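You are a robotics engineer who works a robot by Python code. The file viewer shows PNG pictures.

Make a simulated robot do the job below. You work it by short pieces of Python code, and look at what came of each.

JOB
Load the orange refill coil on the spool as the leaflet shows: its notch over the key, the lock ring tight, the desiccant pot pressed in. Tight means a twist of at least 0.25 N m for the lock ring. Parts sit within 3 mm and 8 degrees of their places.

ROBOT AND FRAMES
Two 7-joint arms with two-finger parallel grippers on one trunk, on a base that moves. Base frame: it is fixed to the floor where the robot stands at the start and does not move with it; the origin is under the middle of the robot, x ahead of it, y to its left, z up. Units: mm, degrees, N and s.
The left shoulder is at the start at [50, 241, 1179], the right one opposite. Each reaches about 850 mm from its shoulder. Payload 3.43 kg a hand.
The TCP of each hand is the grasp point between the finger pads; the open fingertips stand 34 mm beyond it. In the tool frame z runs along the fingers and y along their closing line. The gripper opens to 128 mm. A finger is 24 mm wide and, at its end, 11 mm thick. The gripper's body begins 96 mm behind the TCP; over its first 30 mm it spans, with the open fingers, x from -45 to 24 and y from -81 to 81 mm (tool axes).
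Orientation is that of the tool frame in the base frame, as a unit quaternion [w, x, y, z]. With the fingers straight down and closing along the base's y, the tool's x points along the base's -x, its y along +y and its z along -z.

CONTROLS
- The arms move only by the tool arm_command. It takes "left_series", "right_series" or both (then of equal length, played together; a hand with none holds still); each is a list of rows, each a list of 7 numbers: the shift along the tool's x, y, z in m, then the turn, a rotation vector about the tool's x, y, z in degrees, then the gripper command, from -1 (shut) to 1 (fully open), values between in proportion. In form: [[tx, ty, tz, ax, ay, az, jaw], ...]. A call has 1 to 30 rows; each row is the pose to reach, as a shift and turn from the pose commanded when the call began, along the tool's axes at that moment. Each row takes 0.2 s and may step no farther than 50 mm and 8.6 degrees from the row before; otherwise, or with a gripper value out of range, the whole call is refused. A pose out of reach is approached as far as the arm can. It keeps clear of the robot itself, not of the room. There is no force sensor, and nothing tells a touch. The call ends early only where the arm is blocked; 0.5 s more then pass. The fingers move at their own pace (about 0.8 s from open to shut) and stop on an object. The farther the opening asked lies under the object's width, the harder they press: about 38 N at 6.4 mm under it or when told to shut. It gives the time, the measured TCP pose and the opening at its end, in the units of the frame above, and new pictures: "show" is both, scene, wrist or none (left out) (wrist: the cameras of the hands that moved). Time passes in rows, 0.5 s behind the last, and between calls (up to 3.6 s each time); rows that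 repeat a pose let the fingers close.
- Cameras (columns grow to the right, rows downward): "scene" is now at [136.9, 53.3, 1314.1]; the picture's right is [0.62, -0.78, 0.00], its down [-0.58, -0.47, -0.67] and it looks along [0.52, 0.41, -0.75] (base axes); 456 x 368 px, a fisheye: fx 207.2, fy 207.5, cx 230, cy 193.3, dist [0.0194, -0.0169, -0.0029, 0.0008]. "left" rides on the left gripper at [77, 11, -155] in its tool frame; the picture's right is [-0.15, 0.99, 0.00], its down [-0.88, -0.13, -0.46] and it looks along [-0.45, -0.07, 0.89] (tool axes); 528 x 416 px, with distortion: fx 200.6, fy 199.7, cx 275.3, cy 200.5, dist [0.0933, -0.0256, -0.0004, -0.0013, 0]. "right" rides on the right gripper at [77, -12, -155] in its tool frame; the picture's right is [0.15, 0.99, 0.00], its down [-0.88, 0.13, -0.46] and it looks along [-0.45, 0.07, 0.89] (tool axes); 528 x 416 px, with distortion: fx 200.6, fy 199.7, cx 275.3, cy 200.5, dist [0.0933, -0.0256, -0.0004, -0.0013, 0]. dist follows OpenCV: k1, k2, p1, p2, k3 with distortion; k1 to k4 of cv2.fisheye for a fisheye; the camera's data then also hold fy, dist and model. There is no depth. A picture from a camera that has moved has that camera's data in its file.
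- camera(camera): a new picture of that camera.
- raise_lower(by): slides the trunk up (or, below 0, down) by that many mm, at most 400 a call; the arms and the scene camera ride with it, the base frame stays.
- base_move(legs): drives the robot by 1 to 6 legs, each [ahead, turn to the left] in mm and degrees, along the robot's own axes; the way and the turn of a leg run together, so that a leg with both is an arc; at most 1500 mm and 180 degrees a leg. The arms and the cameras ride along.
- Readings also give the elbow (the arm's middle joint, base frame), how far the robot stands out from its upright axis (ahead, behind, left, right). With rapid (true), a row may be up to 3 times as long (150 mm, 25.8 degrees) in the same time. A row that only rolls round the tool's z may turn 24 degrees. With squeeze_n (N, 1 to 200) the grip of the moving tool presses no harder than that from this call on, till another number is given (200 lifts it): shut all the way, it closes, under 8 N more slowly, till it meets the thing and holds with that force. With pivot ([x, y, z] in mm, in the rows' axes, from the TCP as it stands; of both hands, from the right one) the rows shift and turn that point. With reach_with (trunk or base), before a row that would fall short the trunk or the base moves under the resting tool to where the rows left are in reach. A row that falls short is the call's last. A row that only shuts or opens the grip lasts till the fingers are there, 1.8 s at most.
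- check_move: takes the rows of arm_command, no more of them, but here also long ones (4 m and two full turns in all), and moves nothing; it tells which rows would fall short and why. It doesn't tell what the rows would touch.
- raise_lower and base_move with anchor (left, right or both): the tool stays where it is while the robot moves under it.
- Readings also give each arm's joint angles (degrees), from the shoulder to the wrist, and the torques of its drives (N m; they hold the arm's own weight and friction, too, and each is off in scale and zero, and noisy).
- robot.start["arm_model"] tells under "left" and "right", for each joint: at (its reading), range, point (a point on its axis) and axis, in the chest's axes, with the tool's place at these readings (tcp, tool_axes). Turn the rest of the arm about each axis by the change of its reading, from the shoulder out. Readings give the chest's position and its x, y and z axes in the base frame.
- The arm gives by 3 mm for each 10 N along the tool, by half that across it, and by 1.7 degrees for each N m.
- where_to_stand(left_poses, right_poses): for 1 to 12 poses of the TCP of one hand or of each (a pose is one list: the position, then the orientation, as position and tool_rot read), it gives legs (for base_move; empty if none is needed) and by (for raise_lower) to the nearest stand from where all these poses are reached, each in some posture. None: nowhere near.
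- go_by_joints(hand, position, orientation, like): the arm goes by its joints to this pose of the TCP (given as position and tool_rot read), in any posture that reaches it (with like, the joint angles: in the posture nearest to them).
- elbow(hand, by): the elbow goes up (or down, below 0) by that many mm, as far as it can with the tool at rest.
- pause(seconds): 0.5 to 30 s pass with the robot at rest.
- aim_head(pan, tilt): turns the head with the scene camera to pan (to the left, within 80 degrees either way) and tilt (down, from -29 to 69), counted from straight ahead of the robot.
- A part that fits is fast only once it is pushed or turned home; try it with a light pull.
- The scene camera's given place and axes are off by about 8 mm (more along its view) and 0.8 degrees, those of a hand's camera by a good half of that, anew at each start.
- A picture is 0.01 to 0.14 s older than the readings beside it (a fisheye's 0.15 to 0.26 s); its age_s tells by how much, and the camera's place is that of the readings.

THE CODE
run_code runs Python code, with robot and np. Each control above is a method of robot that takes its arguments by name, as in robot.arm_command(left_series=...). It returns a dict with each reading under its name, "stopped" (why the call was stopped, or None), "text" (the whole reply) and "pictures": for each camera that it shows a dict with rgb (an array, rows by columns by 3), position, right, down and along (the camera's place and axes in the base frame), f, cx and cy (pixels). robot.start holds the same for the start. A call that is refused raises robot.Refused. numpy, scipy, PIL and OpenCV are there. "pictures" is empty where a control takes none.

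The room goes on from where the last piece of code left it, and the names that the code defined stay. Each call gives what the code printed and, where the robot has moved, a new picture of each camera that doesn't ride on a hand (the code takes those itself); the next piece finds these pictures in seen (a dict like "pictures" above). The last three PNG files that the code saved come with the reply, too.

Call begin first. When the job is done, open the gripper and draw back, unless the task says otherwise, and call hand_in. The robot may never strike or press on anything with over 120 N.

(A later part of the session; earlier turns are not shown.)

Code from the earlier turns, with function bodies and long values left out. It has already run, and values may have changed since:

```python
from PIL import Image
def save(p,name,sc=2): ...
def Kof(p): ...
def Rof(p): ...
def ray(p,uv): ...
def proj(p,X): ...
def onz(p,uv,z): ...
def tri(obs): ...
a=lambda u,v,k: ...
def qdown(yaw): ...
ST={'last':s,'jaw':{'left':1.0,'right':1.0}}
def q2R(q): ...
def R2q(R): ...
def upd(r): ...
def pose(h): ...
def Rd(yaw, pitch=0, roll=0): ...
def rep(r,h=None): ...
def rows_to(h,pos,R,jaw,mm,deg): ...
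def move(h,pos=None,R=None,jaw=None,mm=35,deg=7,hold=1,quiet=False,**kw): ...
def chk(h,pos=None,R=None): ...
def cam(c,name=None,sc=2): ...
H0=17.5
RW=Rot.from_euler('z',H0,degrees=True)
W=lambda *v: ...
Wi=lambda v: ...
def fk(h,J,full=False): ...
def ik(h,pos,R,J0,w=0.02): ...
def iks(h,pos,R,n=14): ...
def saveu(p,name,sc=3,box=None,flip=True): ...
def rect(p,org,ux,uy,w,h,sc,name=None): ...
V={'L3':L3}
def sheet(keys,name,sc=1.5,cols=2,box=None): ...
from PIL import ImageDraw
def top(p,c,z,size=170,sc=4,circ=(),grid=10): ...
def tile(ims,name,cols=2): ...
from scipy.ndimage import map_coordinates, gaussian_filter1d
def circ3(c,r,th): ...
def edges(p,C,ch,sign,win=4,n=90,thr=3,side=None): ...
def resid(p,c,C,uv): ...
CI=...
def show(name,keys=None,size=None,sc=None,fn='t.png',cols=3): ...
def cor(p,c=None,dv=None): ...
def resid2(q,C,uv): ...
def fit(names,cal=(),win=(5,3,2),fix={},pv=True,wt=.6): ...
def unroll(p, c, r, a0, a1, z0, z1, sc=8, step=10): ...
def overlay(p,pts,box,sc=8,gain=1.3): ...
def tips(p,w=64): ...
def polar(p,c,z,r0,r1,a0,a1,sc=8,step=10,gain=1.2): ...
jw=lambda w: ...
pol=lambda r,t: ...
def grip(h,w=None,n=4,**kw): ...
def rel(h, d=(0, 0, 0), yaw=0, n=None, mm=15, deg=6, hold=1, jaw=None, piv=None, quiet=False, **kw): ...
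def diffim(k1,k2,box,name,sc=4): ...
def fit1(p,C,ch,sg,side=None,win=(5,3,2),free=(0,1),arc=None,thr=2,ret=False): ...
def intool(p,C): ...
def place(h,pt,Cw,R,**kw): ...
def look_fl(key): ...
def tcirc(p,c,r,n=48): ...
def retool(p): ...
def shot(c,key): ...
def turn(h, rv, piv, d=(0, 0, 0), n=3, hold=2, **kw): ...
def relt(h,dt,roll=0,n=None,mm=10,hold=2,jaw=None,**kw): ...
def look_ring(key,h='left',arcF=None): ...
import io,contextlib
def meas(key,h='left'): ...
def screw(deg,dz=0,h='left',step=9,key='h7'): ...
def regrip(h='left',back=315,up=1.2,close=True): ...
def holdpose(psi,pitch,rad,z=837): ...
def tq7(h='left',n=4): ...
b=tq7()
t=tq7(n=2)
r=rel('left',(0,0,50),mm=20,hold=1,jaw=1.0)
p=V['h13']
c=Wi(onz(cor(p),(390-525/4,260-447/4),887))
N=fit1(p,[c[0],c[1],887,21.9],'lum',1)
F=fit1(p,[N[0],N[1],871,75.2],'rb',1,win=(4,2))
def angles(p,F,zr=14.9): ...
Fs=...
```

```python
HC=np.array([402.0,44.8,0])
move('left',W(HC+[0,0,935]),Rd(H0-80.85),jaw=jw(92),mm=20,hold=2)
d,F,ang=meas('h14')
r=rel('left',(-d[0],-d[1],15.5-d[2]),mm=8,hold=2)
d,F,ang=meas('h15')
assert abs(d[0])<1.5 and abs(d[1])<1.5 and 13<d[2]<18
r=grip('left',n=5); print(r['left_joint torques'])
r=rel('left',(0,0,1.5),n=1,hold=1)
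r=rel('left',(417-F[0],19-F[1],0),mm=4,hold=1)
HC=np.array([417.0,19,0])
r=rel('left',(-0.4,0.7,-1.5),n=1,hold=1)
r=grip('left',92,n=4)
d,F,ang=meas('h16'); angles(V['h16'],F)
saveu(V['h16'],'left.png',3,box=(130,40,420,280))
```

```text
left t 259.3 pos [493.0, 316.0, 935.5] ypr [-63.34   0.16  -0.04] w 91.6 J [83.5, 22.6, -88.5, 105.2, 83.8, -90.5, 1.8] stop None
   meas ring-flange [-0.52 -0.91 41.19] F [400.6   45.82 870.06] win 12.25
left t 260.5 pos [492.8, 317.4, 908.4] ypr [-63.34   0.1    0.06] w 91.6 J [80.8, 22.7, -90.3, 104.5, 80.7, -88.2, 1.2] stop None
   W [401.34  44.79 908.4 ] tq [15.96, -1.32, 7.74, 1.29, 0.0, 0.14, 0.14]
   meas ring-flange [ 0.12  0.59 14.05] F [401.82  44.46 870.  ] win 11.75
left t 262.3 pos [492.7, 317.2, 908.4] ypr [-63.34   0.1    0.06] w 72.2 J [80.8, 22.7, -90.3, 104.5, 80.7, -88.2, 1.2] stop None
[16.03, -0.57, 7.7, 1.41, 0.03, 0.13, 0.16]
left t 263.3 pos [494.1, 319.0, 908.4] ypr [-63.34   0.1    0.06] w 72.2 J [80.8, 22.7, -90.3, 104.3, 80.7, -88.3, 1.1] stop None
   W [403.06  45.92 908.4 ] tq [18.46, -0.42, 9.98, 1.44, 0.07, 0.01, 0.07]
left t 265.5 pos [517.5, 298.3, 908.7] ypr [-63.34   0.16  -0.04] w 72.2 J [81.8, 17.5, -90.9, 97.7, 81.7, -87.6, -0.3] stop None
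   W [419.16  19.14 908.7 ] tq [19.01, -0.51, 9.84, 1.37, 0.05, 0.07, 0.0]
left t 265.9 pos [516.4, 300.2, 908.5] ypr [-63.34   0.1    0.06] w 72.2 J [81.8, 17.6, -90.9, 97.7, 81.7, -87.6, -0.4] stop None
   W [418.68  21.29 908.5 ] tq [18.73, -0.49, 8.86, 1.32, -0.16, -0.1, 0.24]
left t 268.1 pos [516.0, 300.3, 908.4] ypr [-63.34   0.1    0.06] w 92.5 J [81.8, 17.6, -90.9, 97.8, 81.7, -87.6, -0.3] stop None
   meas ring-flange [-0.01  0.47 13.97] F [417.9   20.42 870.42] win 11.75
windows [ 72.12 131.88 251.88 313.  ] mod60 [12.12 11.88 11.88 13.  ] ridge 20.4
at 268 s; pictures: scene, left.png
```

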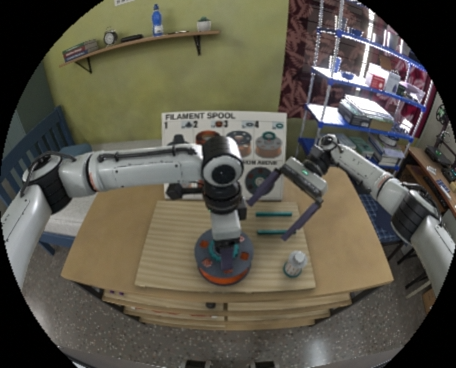

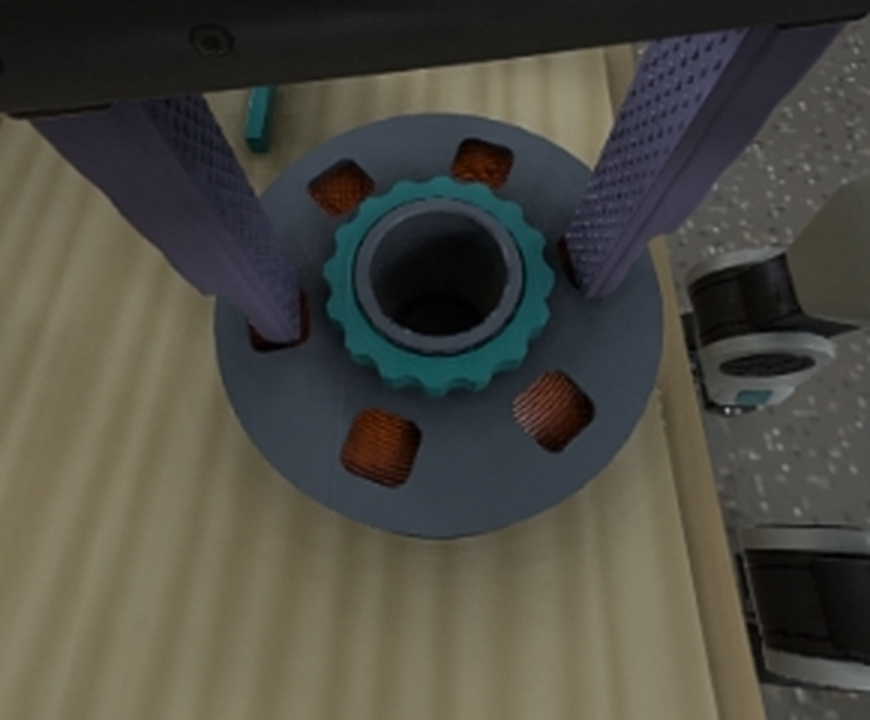

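```python
HC=np.array([418.0,20.2,0])
r=rel('left',(0,0,50),mm=20,hold=0,quiet=True)
move('left',W(418,130,960),Rd(H0-80,20),jaw=1,quiet=True)
Pv=W(HC+pol(105,100)+[0,0,882]); Rv=Rd(H0-80,55)
c=chk('left',Pv,Rv)
if 'every row' in c['text']:
    move('left',Pv,Rv,mm=15,deg=5,hold=2)
    p=shot('left','s0'); saveu(p,'left.png',7,box=(190,120,360,260))
```

```text
every row is in reach
left t 272.5 pos [468.9, 391.7, 881.0] ypr [-62.15  54.92   0.01] w 128.1 J [45.4, 65.4, -73.0, 112.1, 113.4, -34.9, -63.5] stop None
at 273 s; pictures: scene, left.png
```

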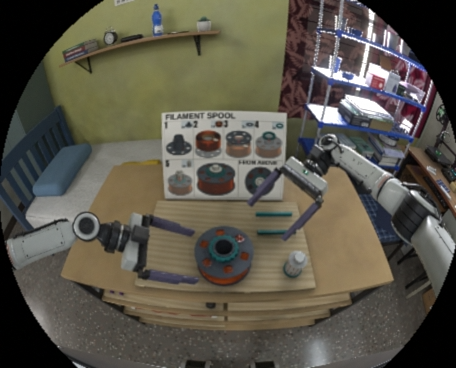

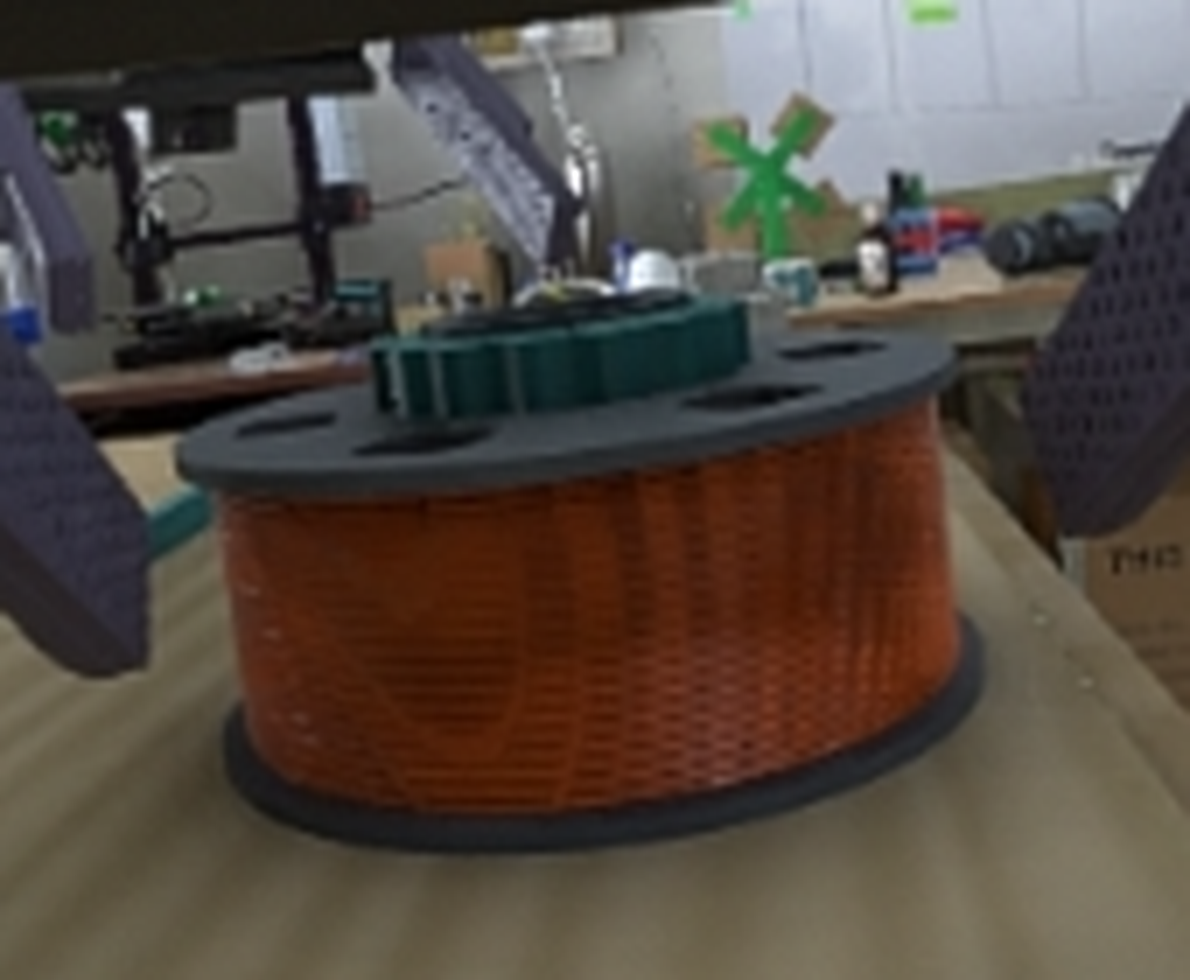

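```python
move('right',W(490,-150,1000),Rd(H0-40,-20),quiet=True)
move('right',W(388,-168,975),Rd(H0,0),jaw=jw(60),quiet=True)
move('right',W(388,-168,940),Rd(H0,0),mm=20,hold=2); p=shot('right','q0')
CI['cap']=[[389,-167,869,25],'b',-1,1,['a0','a3','p0','b0','g5','g1','c7','q0']]
CI['knob']=[[389,-167,883,14],'lum',-1,None,['p0','q0']]
fit(['cap'],win=(4,3,2),pv=False)
C=CI['cap'][0]
show('cap',size=80,cols=4)
def side(p,c,w,z0,z1,sc=8,gain=1.0):
    q=cor(p); cw=Wi(q['position']); d=np.array([c[0]-cw[0],c[1]-cw[1],0]); d/=np.linalg.norm(d); u=RW.apply([d[1],-d[0],0])
    im=rect(q,W(c[0],c[1],(z0+z1)/2),u,[0,0,-1],w,z1-z0,sc); im=Image.fromarray(np.clip(im*gain,0,255).astype(np.uint8)); dr=ImageDraw.Draw(im)
    for z in range(int(np.ceil(z0/10))*10,int(z1),10):
        y=(z1-z)*sc; dr.line([0,y,14,y],fill=(255,255,0)); dr.text((16,y-5),str(z),fill=(255,255,0))
    for x in range(-int(w/2)//10*10+10,int(w/2),10):
        X=(x+w/2)*sc; dr.line([X,0,X,12],fill=(255,255,0)); dr.text((X+2,10),str(x),fill=(255,255,0))
    return im
tile([side(V[k],C,80,795,905,6,1.2) for k in('v8','L4')],'t2.png')
```

```text
right t 277.0 pos [544.0, 110.7, 941.4] ypr [17.49  0.23 -0.03] w 60.3 J [83.8, 45.3, -88.2, 118.4, -95.3, 89.8, -107.0] stop None
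cap [ 389.01 -165.5   871.47   25.06] sd [0.07 0.09 0.19 0.08] a0:33/0.32 a3:30/0.31 p0:46/0.24 b0:34/0.19 g5:28/0.70 g1:19/0.45 c7:21/0.16 q0:38/0.94
at 277 s; pictures: scene, t.png, t2.png
```

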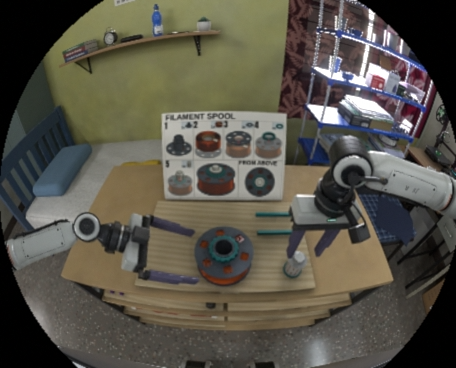

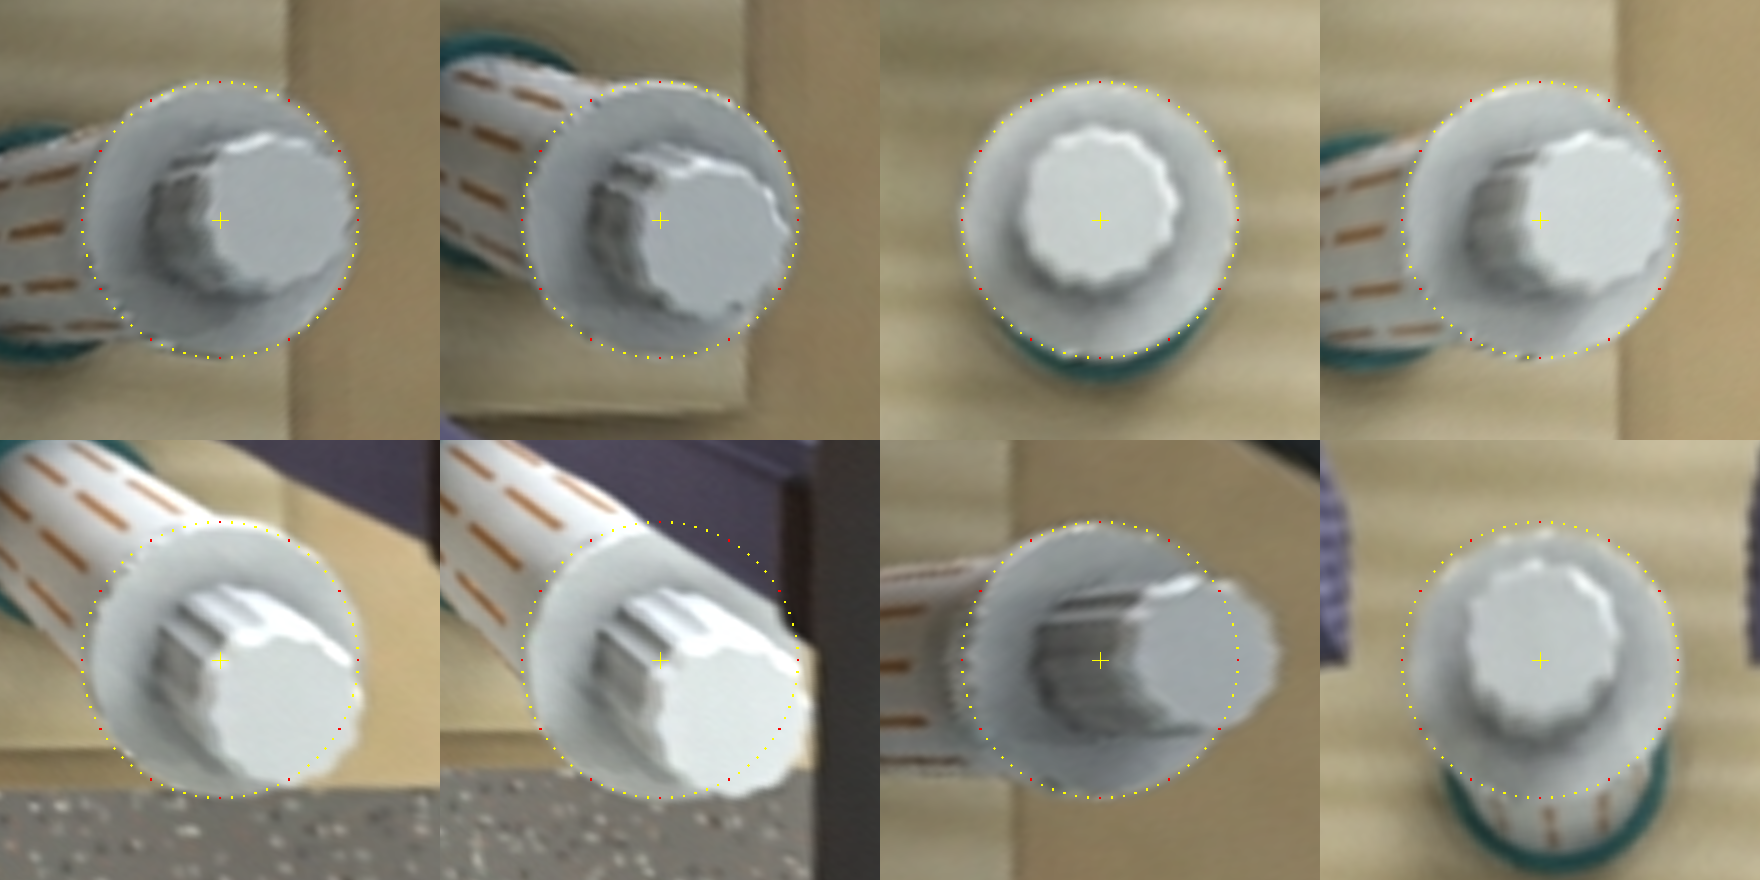

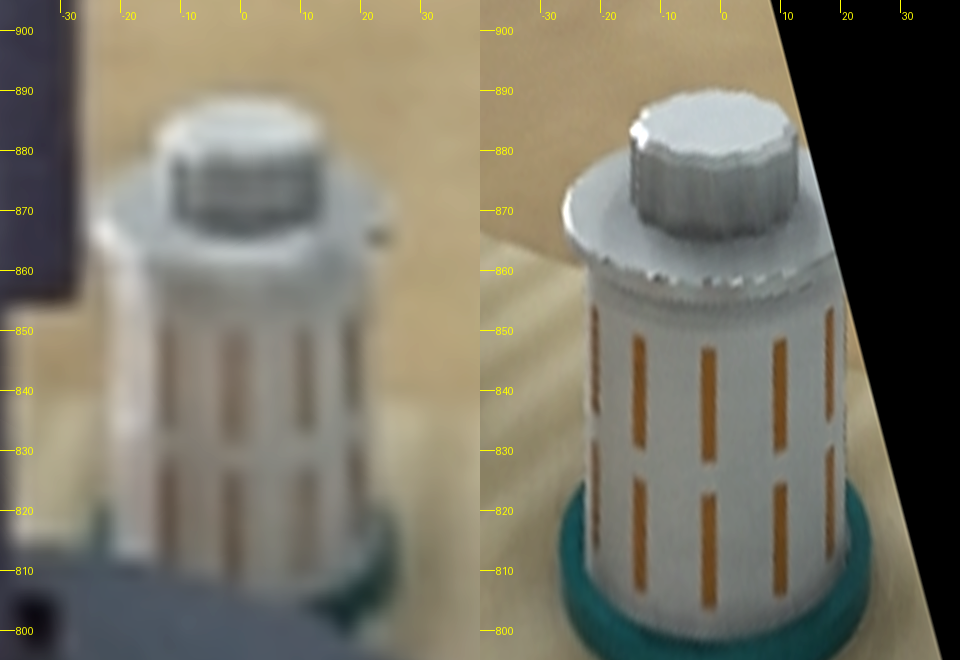

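```python
def capfit(p,c,arc=[(240,120)],free=(0,1),win=(4,3,2)): return fit1(p,[c[0],c[1],c[2],25.05],'b',-1,arc=arc,free=free,win=win)
Cq=capfit(p,C); t=intool(p,Cq); print(t)
r=relt('right',(t[0],t[1],t[2]-42),mm=10,jaw=jw(46))
p=shot('right','q1'); Cq=capfit(p,C); t=intool(p,Cq); print(t)
r=relt('right',(t[0],t[1],t[2]-35.5),mm=5)
p=shot('right','q2'); overlay(p,tcirc(p,[0,0,35.5],25),(225,135,335,235),7,1.0).save('t.png')
```

```text
fit [ 387.82 -166.11  871.47   25.05] 80 med 0.19
[-0.55  2.39 68.45]
right t 278.1 pos [544.1, 111.8, 914.5] ypr [17.49  0.1  -0.13] w 46.0 J [80.9, 44.7, -90.0, 117.6, -98.9, 87.3, -107.0] stop None
   W [ 388.44 -166.72  914.5 ] tq [11.83, 1.0, 6.26, 0.91, -0.05, -0.04, -0.05]
fit [ 391.11 -166.02  871.47   25.05] 70 med 0.28
[-1.59  0.62 43.49]
right t 279.0 pos [545.4, 114.2, 906.8] ypr [17.49  0.11 -0.02] w 46.0 J [80.2, 44.2, -90.5, 116.8, -99.8, 86.6, -107.2] stop None
   W [ 390.41 -164.83  906.8 ] tq [12.08, 1.12, 6.18, 0.96, -0.12, -0.05, -0.05]
at 279 s; pictures: scene, t.png
```

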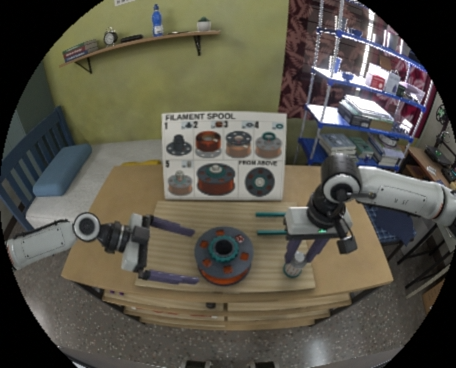

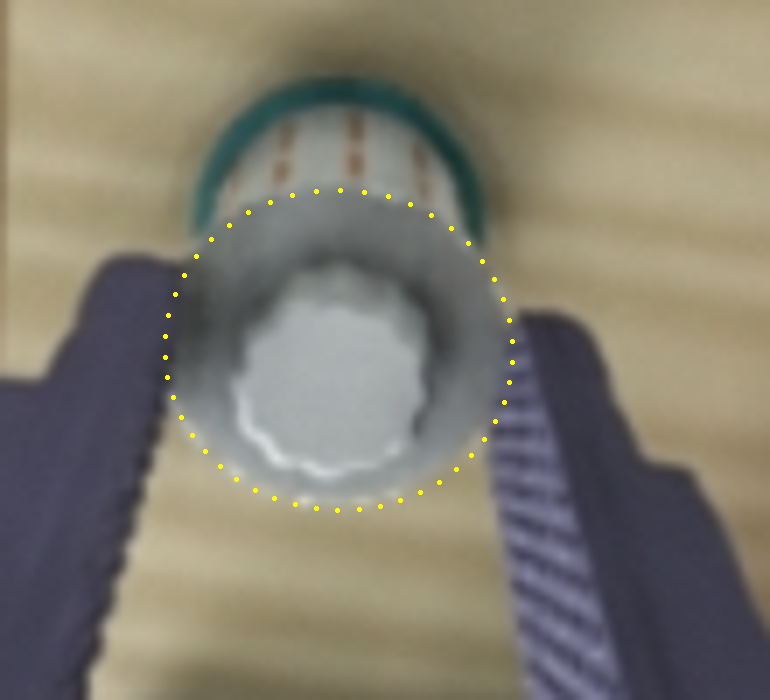

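```python
r=grip('right',n=5); print(r['right_joint torques'])
r=rel('right',(0,0,20),mm=5,hold=1)
r=rel('right',(0,0,80),mm=20,hold=1)
p=shot('right','q3'); overlay(p,tcirc(p,[0,0,35.5],25),(225,135,335,235),7,1.0).save('t.png')
q=shot('left','s1'); saveu(q,'left.png',5,box=(170,120,380,280))
```

```text
right t 280.6 pos [545.7, 113.7, 906.9] ypr [17.49  0.23 -0.03] w 26.8 J [80.1, 44.4, -90.4, 116.9, -99.8, 86.6, -107.3] stop None
[11.75, 0.96, 6.1, 0.75, 0.0, 0.08, -0.06]
right t 281.8 pos [544.1, 112.6, 927.8] ypr [17.49  0.11 -0.02] w 26.8 J [82.0, 44.6, -88.9, 117.7, -97.4, 88.6, -107.0] stop None
   W [ 388.68 -165.96  927.8 ] tq [12.27, 0.93, 6.53, 0.58, 0.03, -0.06, -0.11]
right t 283.0 pos [544.0, 113.3, 1006.0] ypr [17.49  0.23 -0.03] w 26.8 J [89.8, 44.2, -82.3, 117.8, -86.9, 96.7, -106.3] stop None
   W [ 388.8  -165.26 1006.  ] tq [12.14, -0.48, 6.32, -0.54, -0.09, 0.04, -0.03]
at 283 s; pictures: scene, t.png, left.png
```

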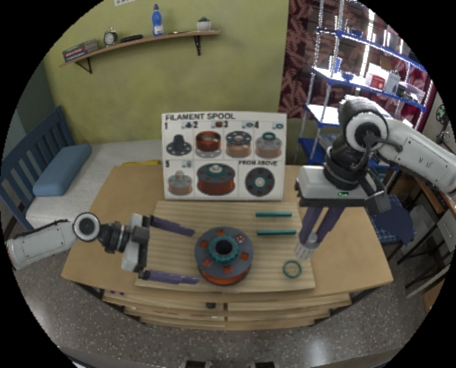

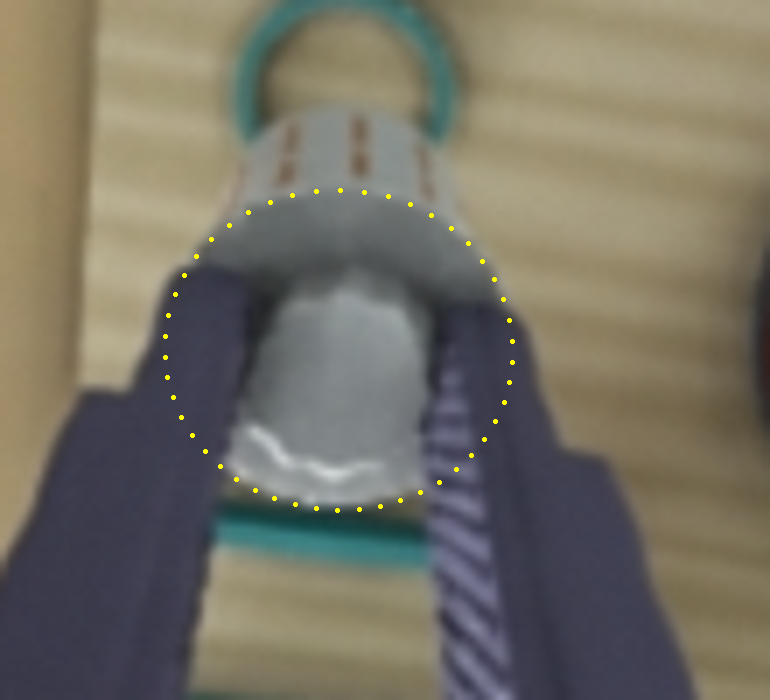

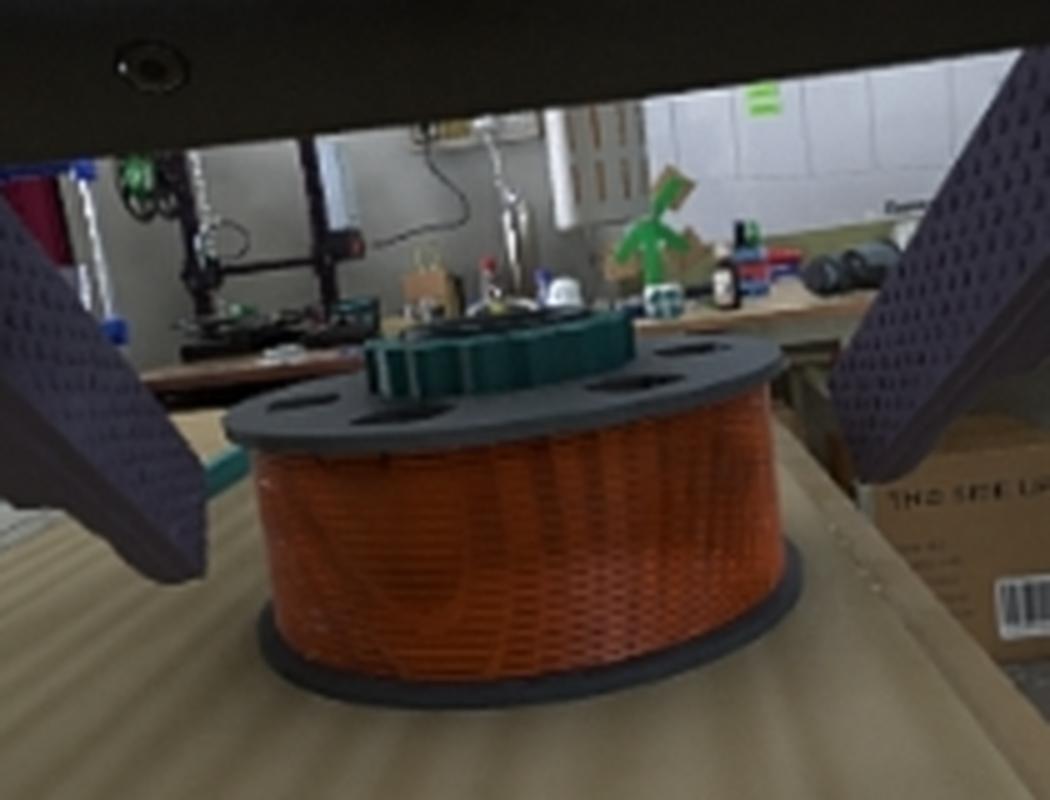

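```python
PT=np.array([0,0.5,95.5])
place('right',PT,[HC[0],HC[1],912],Rd(H0,0),mm=20,hold=1,quiet=True)
place('right',PT,[HC[0],HC[1],894],Rd(H0,0),mm=8,hold=3)
def look_pot(key):
    p=shot('right',key); c0=Wi(p['tcp']+p['Rt'].apply(PT))
    F=fit1(p,[HC[0],HC[1],871,75.2],'rb',1,win=(4,3,2),arc=[(70,110),(250,290),(110,135),(225,250)],free=(0,1))
    N=fit1(p,[HC[0],HC[1],887,21.9],'lum',1,win=(3,2),arc=[(120,240)])
    print('pot bottom',c0,'-flange',c0[:2]-F[:2],'-neck',c0[:2]-N[:2])
    t=np.arange(36)*np.pi/18
    overlay(p,np.r_[tcirc(p,PT,21.3,18),circ3([N[0],N[1],887],26+0*t,t)],(235,120,325,200),9,1.3).save('t.png')
    q=shot('left',key+'L'); side(q,HC,90,865,945,10,1.8).save('t2.png')
look_pot('q4')
```

```text
right t 286.9 pos [516.5, 298.9, 988.4] ypr [17.49 -0.23  0.03] w 26.8 J [89.3, 9.5, -86.2, 91.6, -90.3, 93.7, -98.0] stop None
fit [417.28  20.99 871.    75.2 ] 43 med 0.19
fit [415.45  21.53 887.    21.9 ] 30 med 0.22
pot bottom [416.89  19.66 892.83] -flange [-0.38 -1.32] -neck [ 1.44 -1.86]
at 287 s; pictures: scene, t.png, t2.png
```

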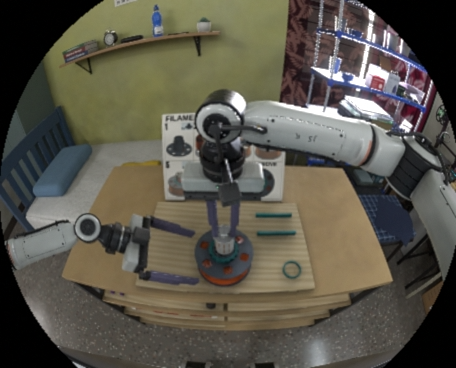

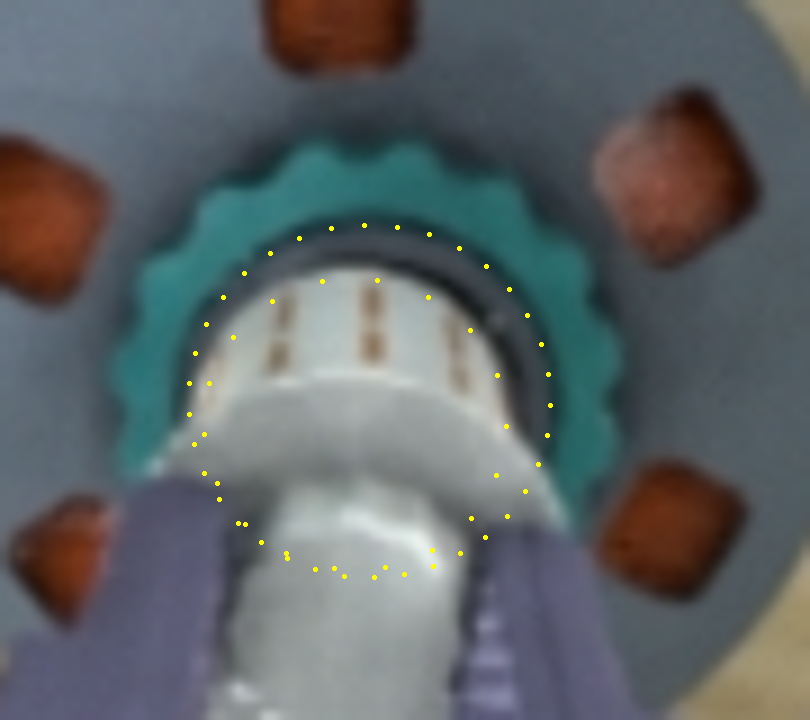

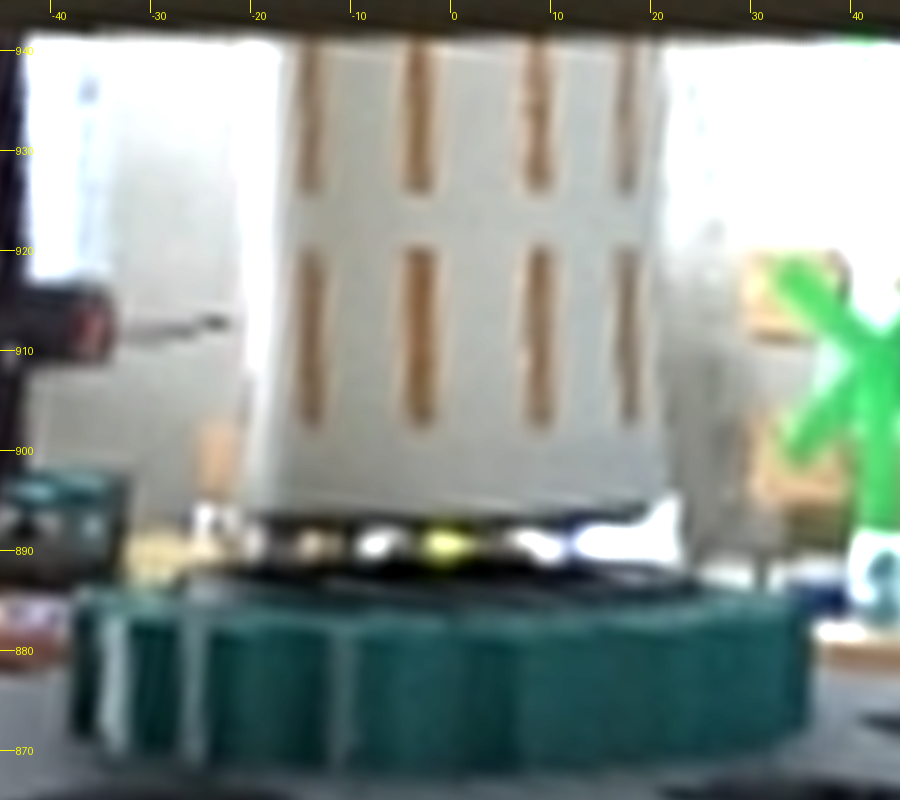

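```python
r=rel('right',(0.9,1.5,-3),n=1,hold=3)
look_pot('q5')
```

```text
right t 288.0 pos [517.7, 301.1, 985.2] ypr [17.49 -0.23  0.03] w 26.8 J [89.1, 9.2, -86.4, 91.1, -90.6, 93.5, -98.2] stop None
   W [420.19  21.75 985.2 ] tq [13.87, -0.41, 6.77, -0.45, -0.09, -0.06, -0.07]
fit [419.68  21.3  871.    75.2 ] 44 med 0.19
fit [417.81  21.22 887.    21.9 ] 37 med 0.16
pot bottom [420.61  20.93 890.41] -flange [ 0.92 -0.37] -neck [ 2.8  -0.29]
at 288 s; pictures: scene, t.png, t2.png
```

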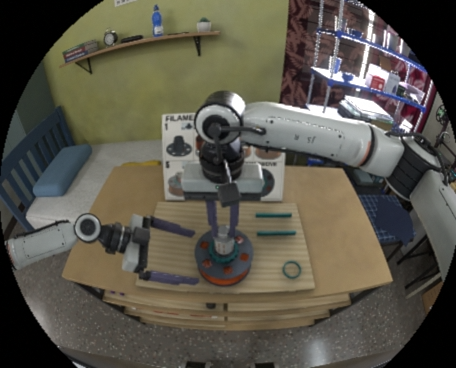

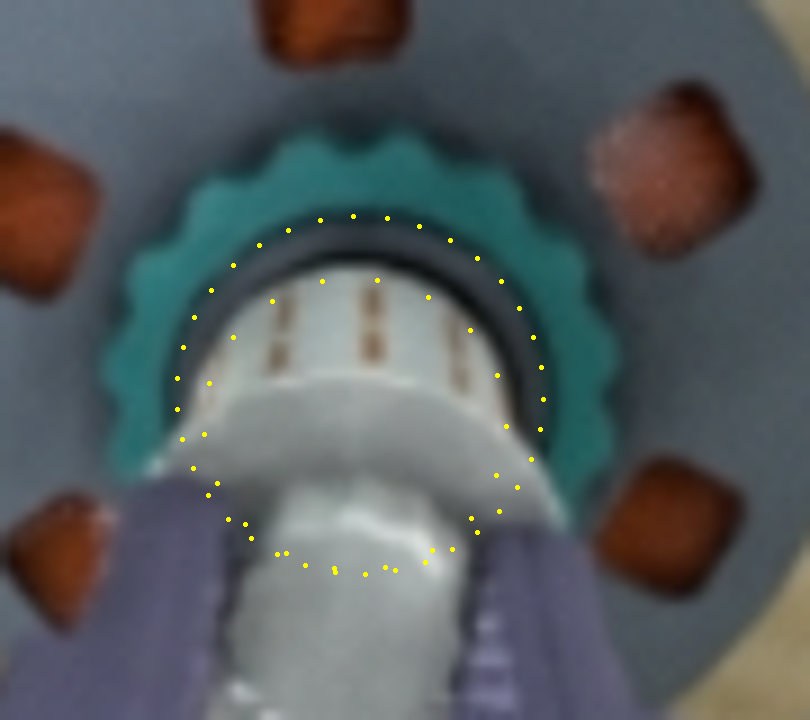

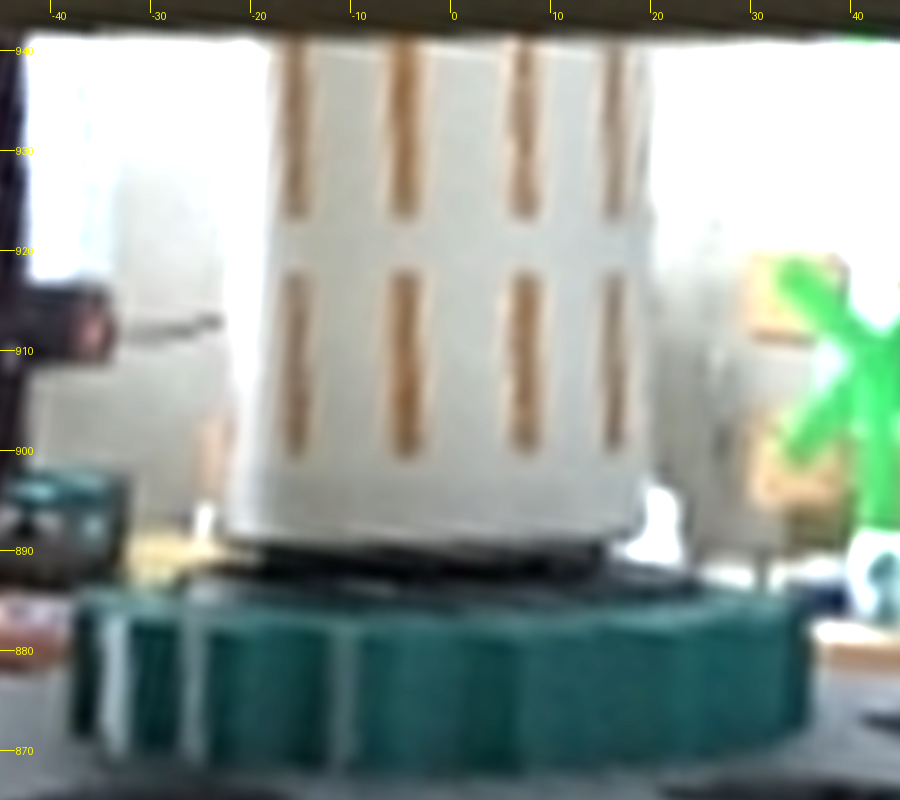

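```python
z=985.5
for st,dx in[(4,(-0.2,0.3)),(4,(0,0)),(12,(0,0)),(15,(0,0)),(12,(0,0))]:
    r=rel('right',(dx[0],dx[1],-st),mm=3,hold=1); z-=st; print('   cmd z',z)
    if pose('right')[0][2]-z>2.8 or r['right_joint torques'][0]<10.5: break
q=shot('left','q6L'); side(q,HC,90,865,945,10,1.5).save('t2.png')
```

```text
right t 288.8 pos [516.9, 299.5, 982.2] ypr [17.49 -0.23  0.03] w 26.8 J [88.7, 9.2, -86.7, 91.1, -90.9, 93.1, -98.2] stop None
   W [418.94  20.47 982.2 ] tq [14.17, -0.13, 6.96, -0.23, -0.06, -0.02, -0.06]
   cmd z 981.5
right t 289.5 pos [518.4, 299.6, 978.0] ypr [17.49 -0.34  0.05] w 26.8 J [88.3, 9.2, -86.9, 91.1, -91.2, 92.7, -98.2] stop None
   W [420.41  20.11 978.  ] tq [14.16, 0.56, 6.71, -0.38, -0.24, 0.19, -0.08]
   cmd z 977.5
right t 290.8 pos [517.9, 300.4, 965.6] ypr [17.49 -0.24 -0.08] w 26.8 J [87.2, 9.1, -88.0, 91.0, -92.4, 91.7, -98.3] stop None
   W [420.17  21.03 965.6 ] tq [14.52, 0.55, 6.72, 0.09, -0.34, -0.12, -0.01]
   cmd z 965.5
right t 292.2 pos [517.5, 300.0, 952.0] ypr [17.61 -0.3   0.28] w 26.8 J [85.9, 9.5, -88.9, 91.2, -93.7, 90.3, -98.4] stop None
   W [419.67  20.76 952.  ] tq [13.91, 1.31, 5.84, 0.08, -0.45, 0.43, -0.01]
   cmd z 950.5
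right t 293.5 pos [518.8, 300.1, 938.5] ypr [17.49 -0.36 -0.06] w 26.8 J [84.9, 9.2, -89.9, 90.8, -94.8, 89.3, -98.5] stop None
   W [420.94  20.47 938.5 ] tq [14.11, 0.53, 6.48, 0.28, -0.3, 0.09, -0.01]
   cmd z 938.5
at 294 s; pictures: scene, t2.png
```

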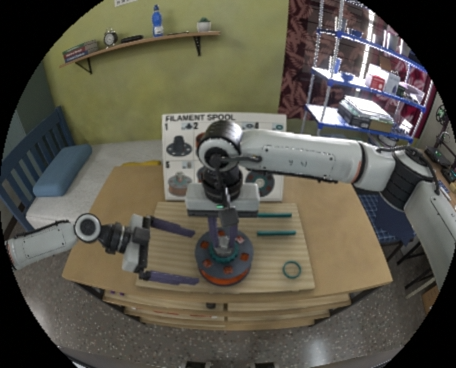

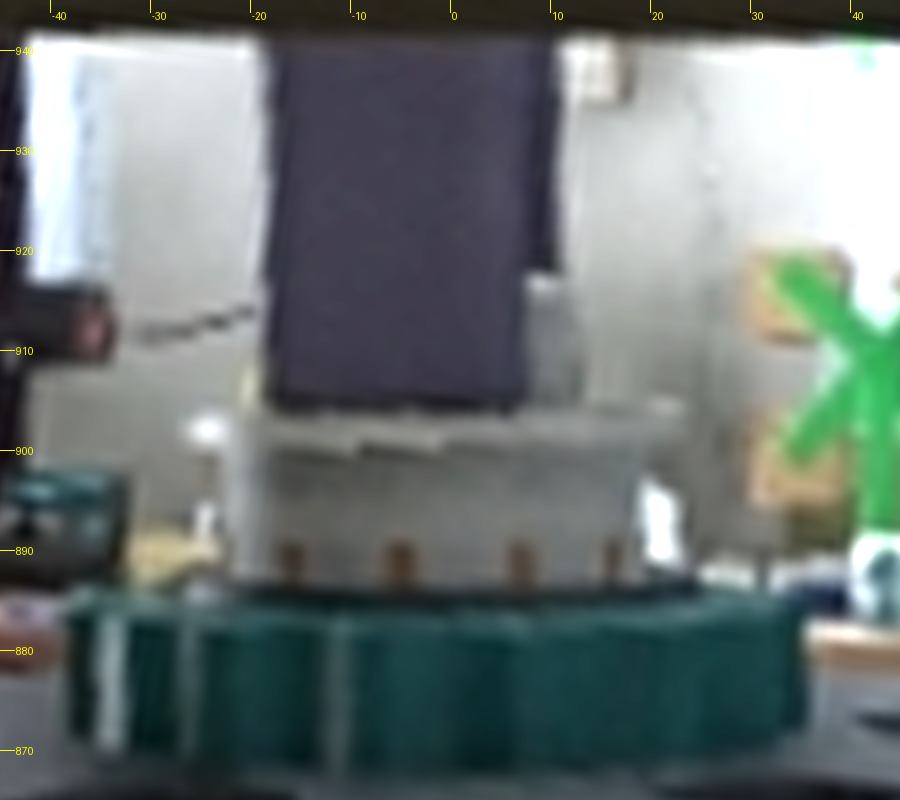

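```python
ims=[]
for i in range(8):
    r=rel('right',(0,0,-3),n=2,hold=1,quiet=True); z-=3
    print('cmd',z,'z',r['right_position'][2],'fk %.1f'%fk('right',r['right_joint angles'])[0][2],'tq',r['right_joint torques'],r['stopped'])
    q=shot('left','q7L%d'%i); ims.append(side(q,HC,80,875,920,6,1.5))
    if r['right_position'][2]-z>8 or r['stopped']: break
tile(ims,'t2.png',3)
```

```text
cmd 935.5 z 935.4 fk 936.0 tq [14.82, -0.1, 6.4, -0.22, -0.54, 0.19, 0.0] None
cmd 932.5 z 932.9 fk 933.7 tq [14.08, -0.1, 6.65, 0.24, -0.24, -0.02, -0.02] None
cmd 929.5 z 930.6 fk 930.6 tq [13.82, -0.55, 6.64, 0.22, -0.19, -0.04, -0.06] None
cmd 926.5 z 926.7 fk 926.9 tq [14.48, -0.81, 6.94, 0.33, -0.05, 0.03, -0.05] None
cmd 923.5 z 926.8 fk 926.6 tq [13.44, 0.22, 5.9, 0.22, -0.28, -0.11, -0.01] None
cmd 920.5 z 926.8 fk 925.5 tq [10.33, -0.22, 3.79, -0.04, -0.17, -0.43, -0.07] None
cmd 917.5 z 926.8 fk 926.1 tq [7.95, 0.39, 1.6, -0.17, -0.46, -0.46, -0.11] None
at 299 s; pictures: scene, t2.png
```

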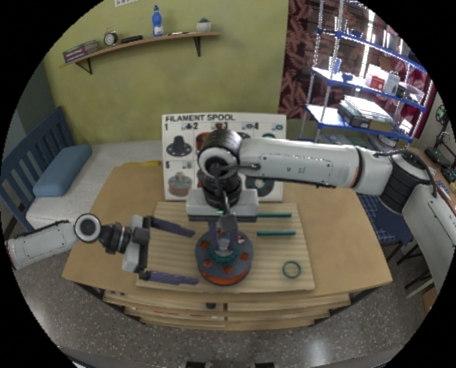

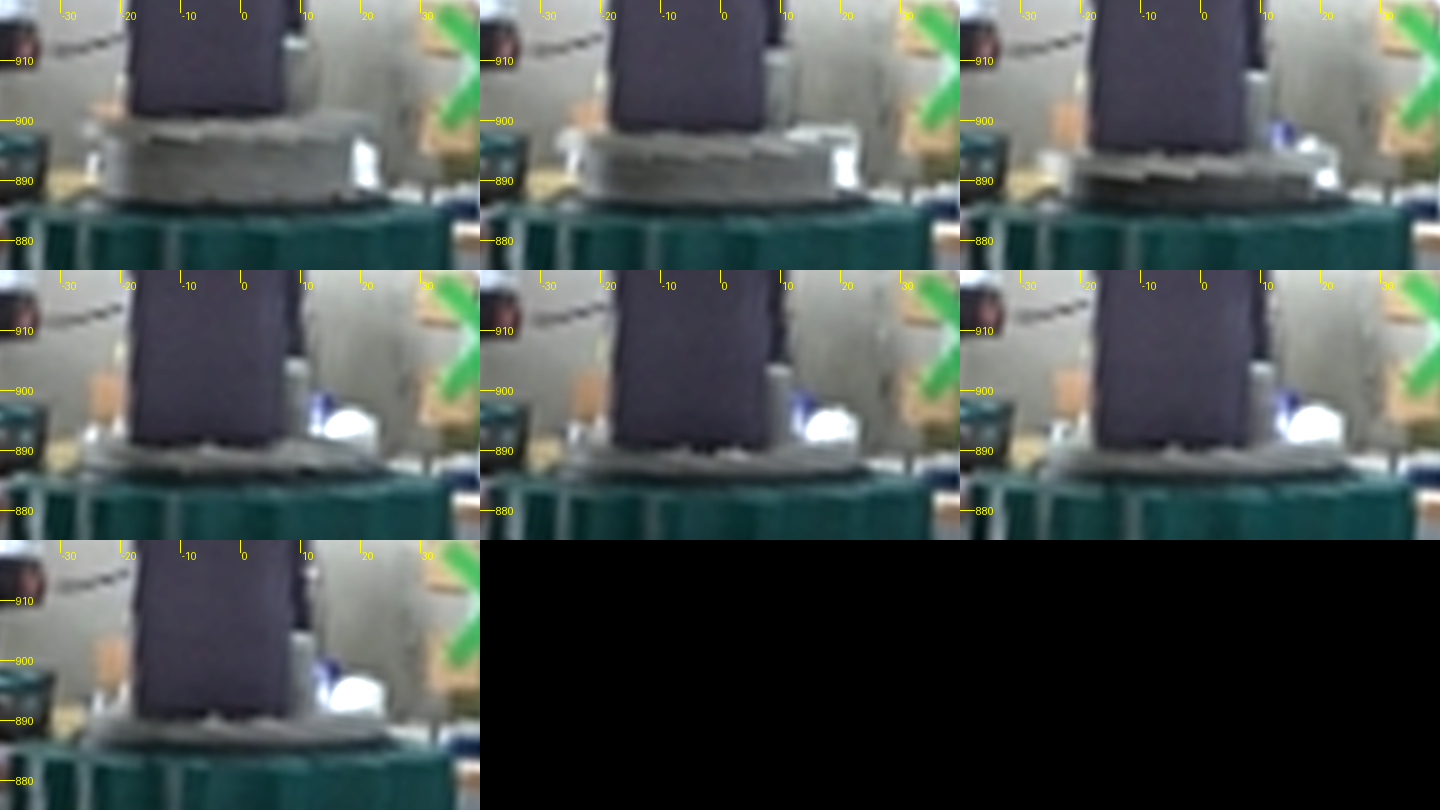

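```python
ims=[side(V['q7L3'],HC,70,878,912,10,1.6),side(V['q7L6'],HC,70,878,912,10,1.6)]
for i in range(2):
    r=rel('right',(0,0,-3.5),n=2,hold=2,quiet=True); z-=3.5
    print('cmd',z,'z',r['right_position'][2],'fk %.1f'%fk('right',r['right_joint angles'])[0][2],'tq',r['right_joint torques'],r['stopped'])
    q=shot('left','q8L%d'%i); ims.append(side(q,HC,70,878,912,10,1.6))
    if r['stopped']: break
tile(ims,'t2.png',2)
```

```text
cmd 914.0 z 926.8 fk 925.6 tq [6.9, 0.52, 0.03, -1.07, -0.86, -0.73, -0.08] None
cmd 910.5 z 926.8 fk 925.7 tq [3.71, -0.48, -2.41, -0.9, -0.67, -0.94, -0.03] None
at 301 s; pictures: scene, t2.png
```

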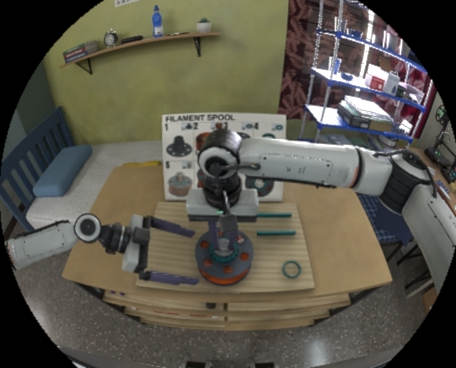

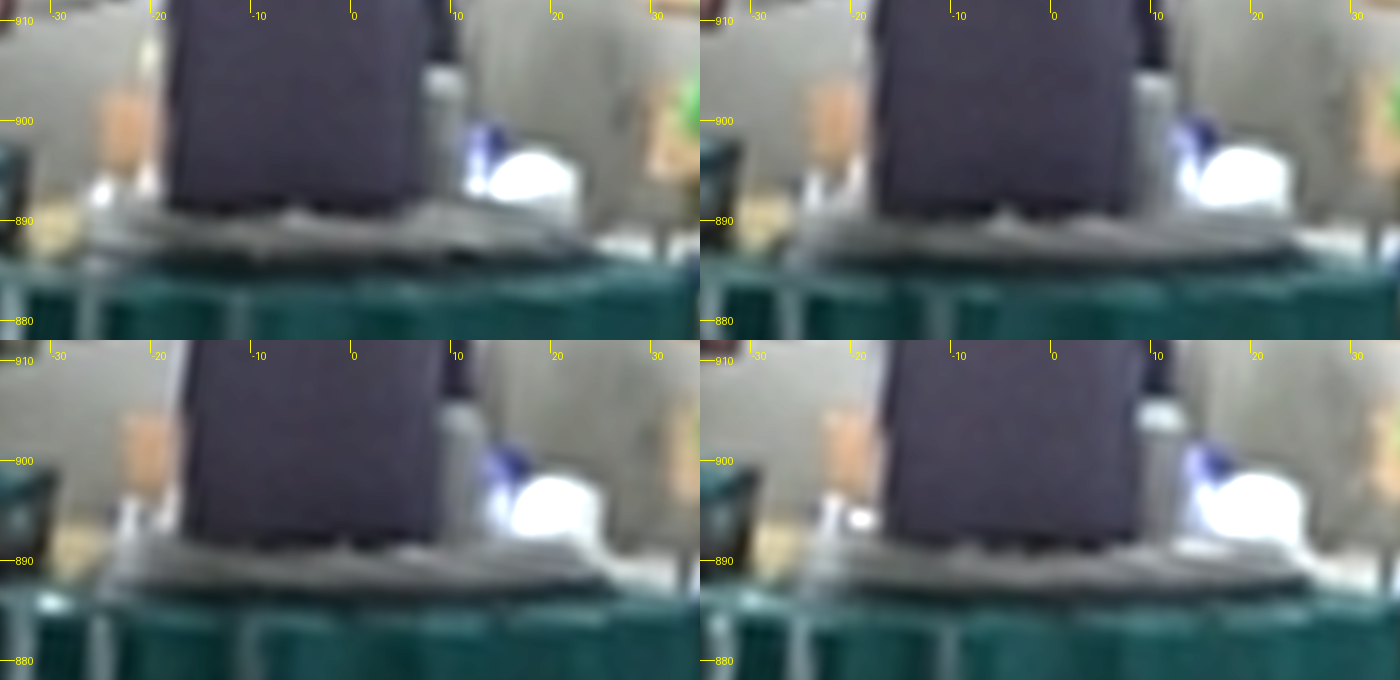

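```python
ims=[]
for st in(14.5,1.5,1.5,1.0):
    r=rel('right',(0,0,st),mm=4,hold=2,quiet=True); z+=st
    print('cmd',z,'z',r['right_position'][2],'fk %.1f'%fk('right',r['right_joint angles'])[0][2],'tq',r['right_joint torques'],r['stopped'])
    q=shot('left','q9L%d'%len(ims)); ims.append(side(q,HC,70,878,912,10,1.6))
tile(ims,'t2.png',2)
```

```text
cmd 925.0 z 926.8 fk 926.6 tq [13.0, 0.62, 5.64, 0.15, -0.1, 0.43, -0.06] None
cmd 926.5 z 926.8 fk 926.5 tq [15.13, -0.48, 7.29, 0.21, -0.06, 0.28, -0.02] None
cmd 928.0 z 925.8 fk 926.4 tq [16.2, -0.44, 8.64, 0.07, -0.01, 0.12, -0.07] None
cmd 929.0 z 927.1 fk 927.3 tq [17.03, -1.11, 9.09, 0.79, -0.04, -0.04, -0.05] None
at 304 s; pictures: scene, t2.png
```

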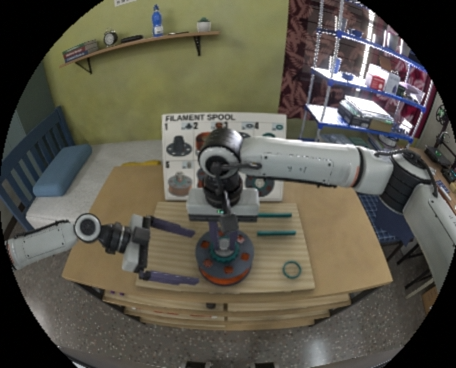

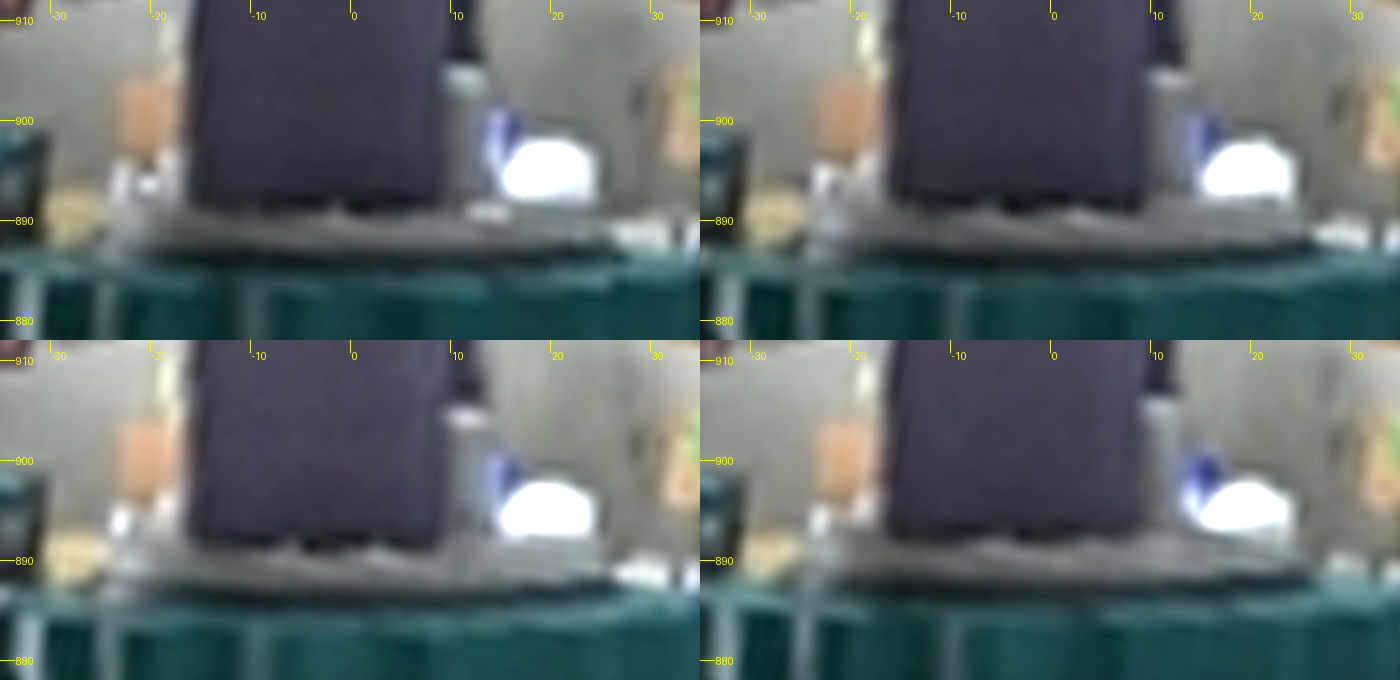

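```python
r=rel('right',(0,0,-11),mm=2,hold=2)
r=rel('right',(0,0,7.8),mm=3,hold=1)
r=grip('right',60,n=4)
r=rel('right',(0,0,70),mm=20,hold=1,quiet=True)
move('right',W(420,-260,1040),Rd(H0,0),jaw=1)
q=shot('left','s2'); saveu(q,'left.png',7,box=(190,120,360,260))
move('left',W(400,150,990),Rd(H0-80,25),mm=25,quiet=True)
move('left',W(418,0,975),Rd(H0-80,0),hold=2)
p=shot('left','z0'); F=fit1(p,[HC[0],HC[1],871,75.2],'rb',1,win=(5,3,2),free=(0,1,2)); angles(p,F)
Cc=fit1(p,[F[0],F[1],F[2]+19.5,25.05],'lum',-1,win=(3,2),free=(0,1)); print(Cc[:2]-F[:2])
top(cor(p),F,F[2]+15,180,5).save('t.png')
```

```text
right t 305.7 pos [519.0, 299.8, 926.8] ypr [17.49 -0.11  0.02] w 26.8 J [83.7, 9.1, -91.0, 90.3, -96.0, 88.1, -98.7] stop None
   W [421.04  20.12 926.8 ] tq [8.63, -1.46, 2.46, 0.04, -0.01, -0.81, -0.03]
right t 306.6 pos [519.0, 300.0, 926.8] ypr [17.49 -0.23  0.03] w 26.8 J [83.8, 9.1, -91.0, 90.4, -95.9, 88.2, -98.6] stop None
   W [421.1   20.31 926.8 ] tq [14.24, -1.3, 7.31, 0.61, -0.17, -0.57, -0.04]
right t 308.0 pos [519.0, 300.1, 926.9] ypr [17.49 -0.23  0.03] w 59.6 J [83.8, 9.2, -91.0, 90.5, -96.0, 88.1, -98.6] stop None
right t 311.5 pos [604.0, 31.4, 1038.8] ypr [17.61  0.15  0.21] w 127.9 J [91.1, 56.7, -78.6, 111.3, -84.9, 101.0, -125.0] stop None
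left t 314.8 pos [520.9, 278.1, 975.6] ypr [-62.52   0.31  -0.08] w 128.1 J [87.4, 13.8, -86.1, 96.1, 87.9, -93.1, 2.2] stop None
fit [418.82  19.61 869.43  75.2 ] 120 med 0.01
windows [ 12.5   72.12 132.38 192.38 252.25 312.75] mod60 [12.5  12.12 12.38 12.38 12.25 12.75] ridge 20.9
fit [418.5   19.96 888.93  25.05] 120 med 0.19
[-0.32  0.35]
at 315 s; pictures: scene, left.png, t.png
```

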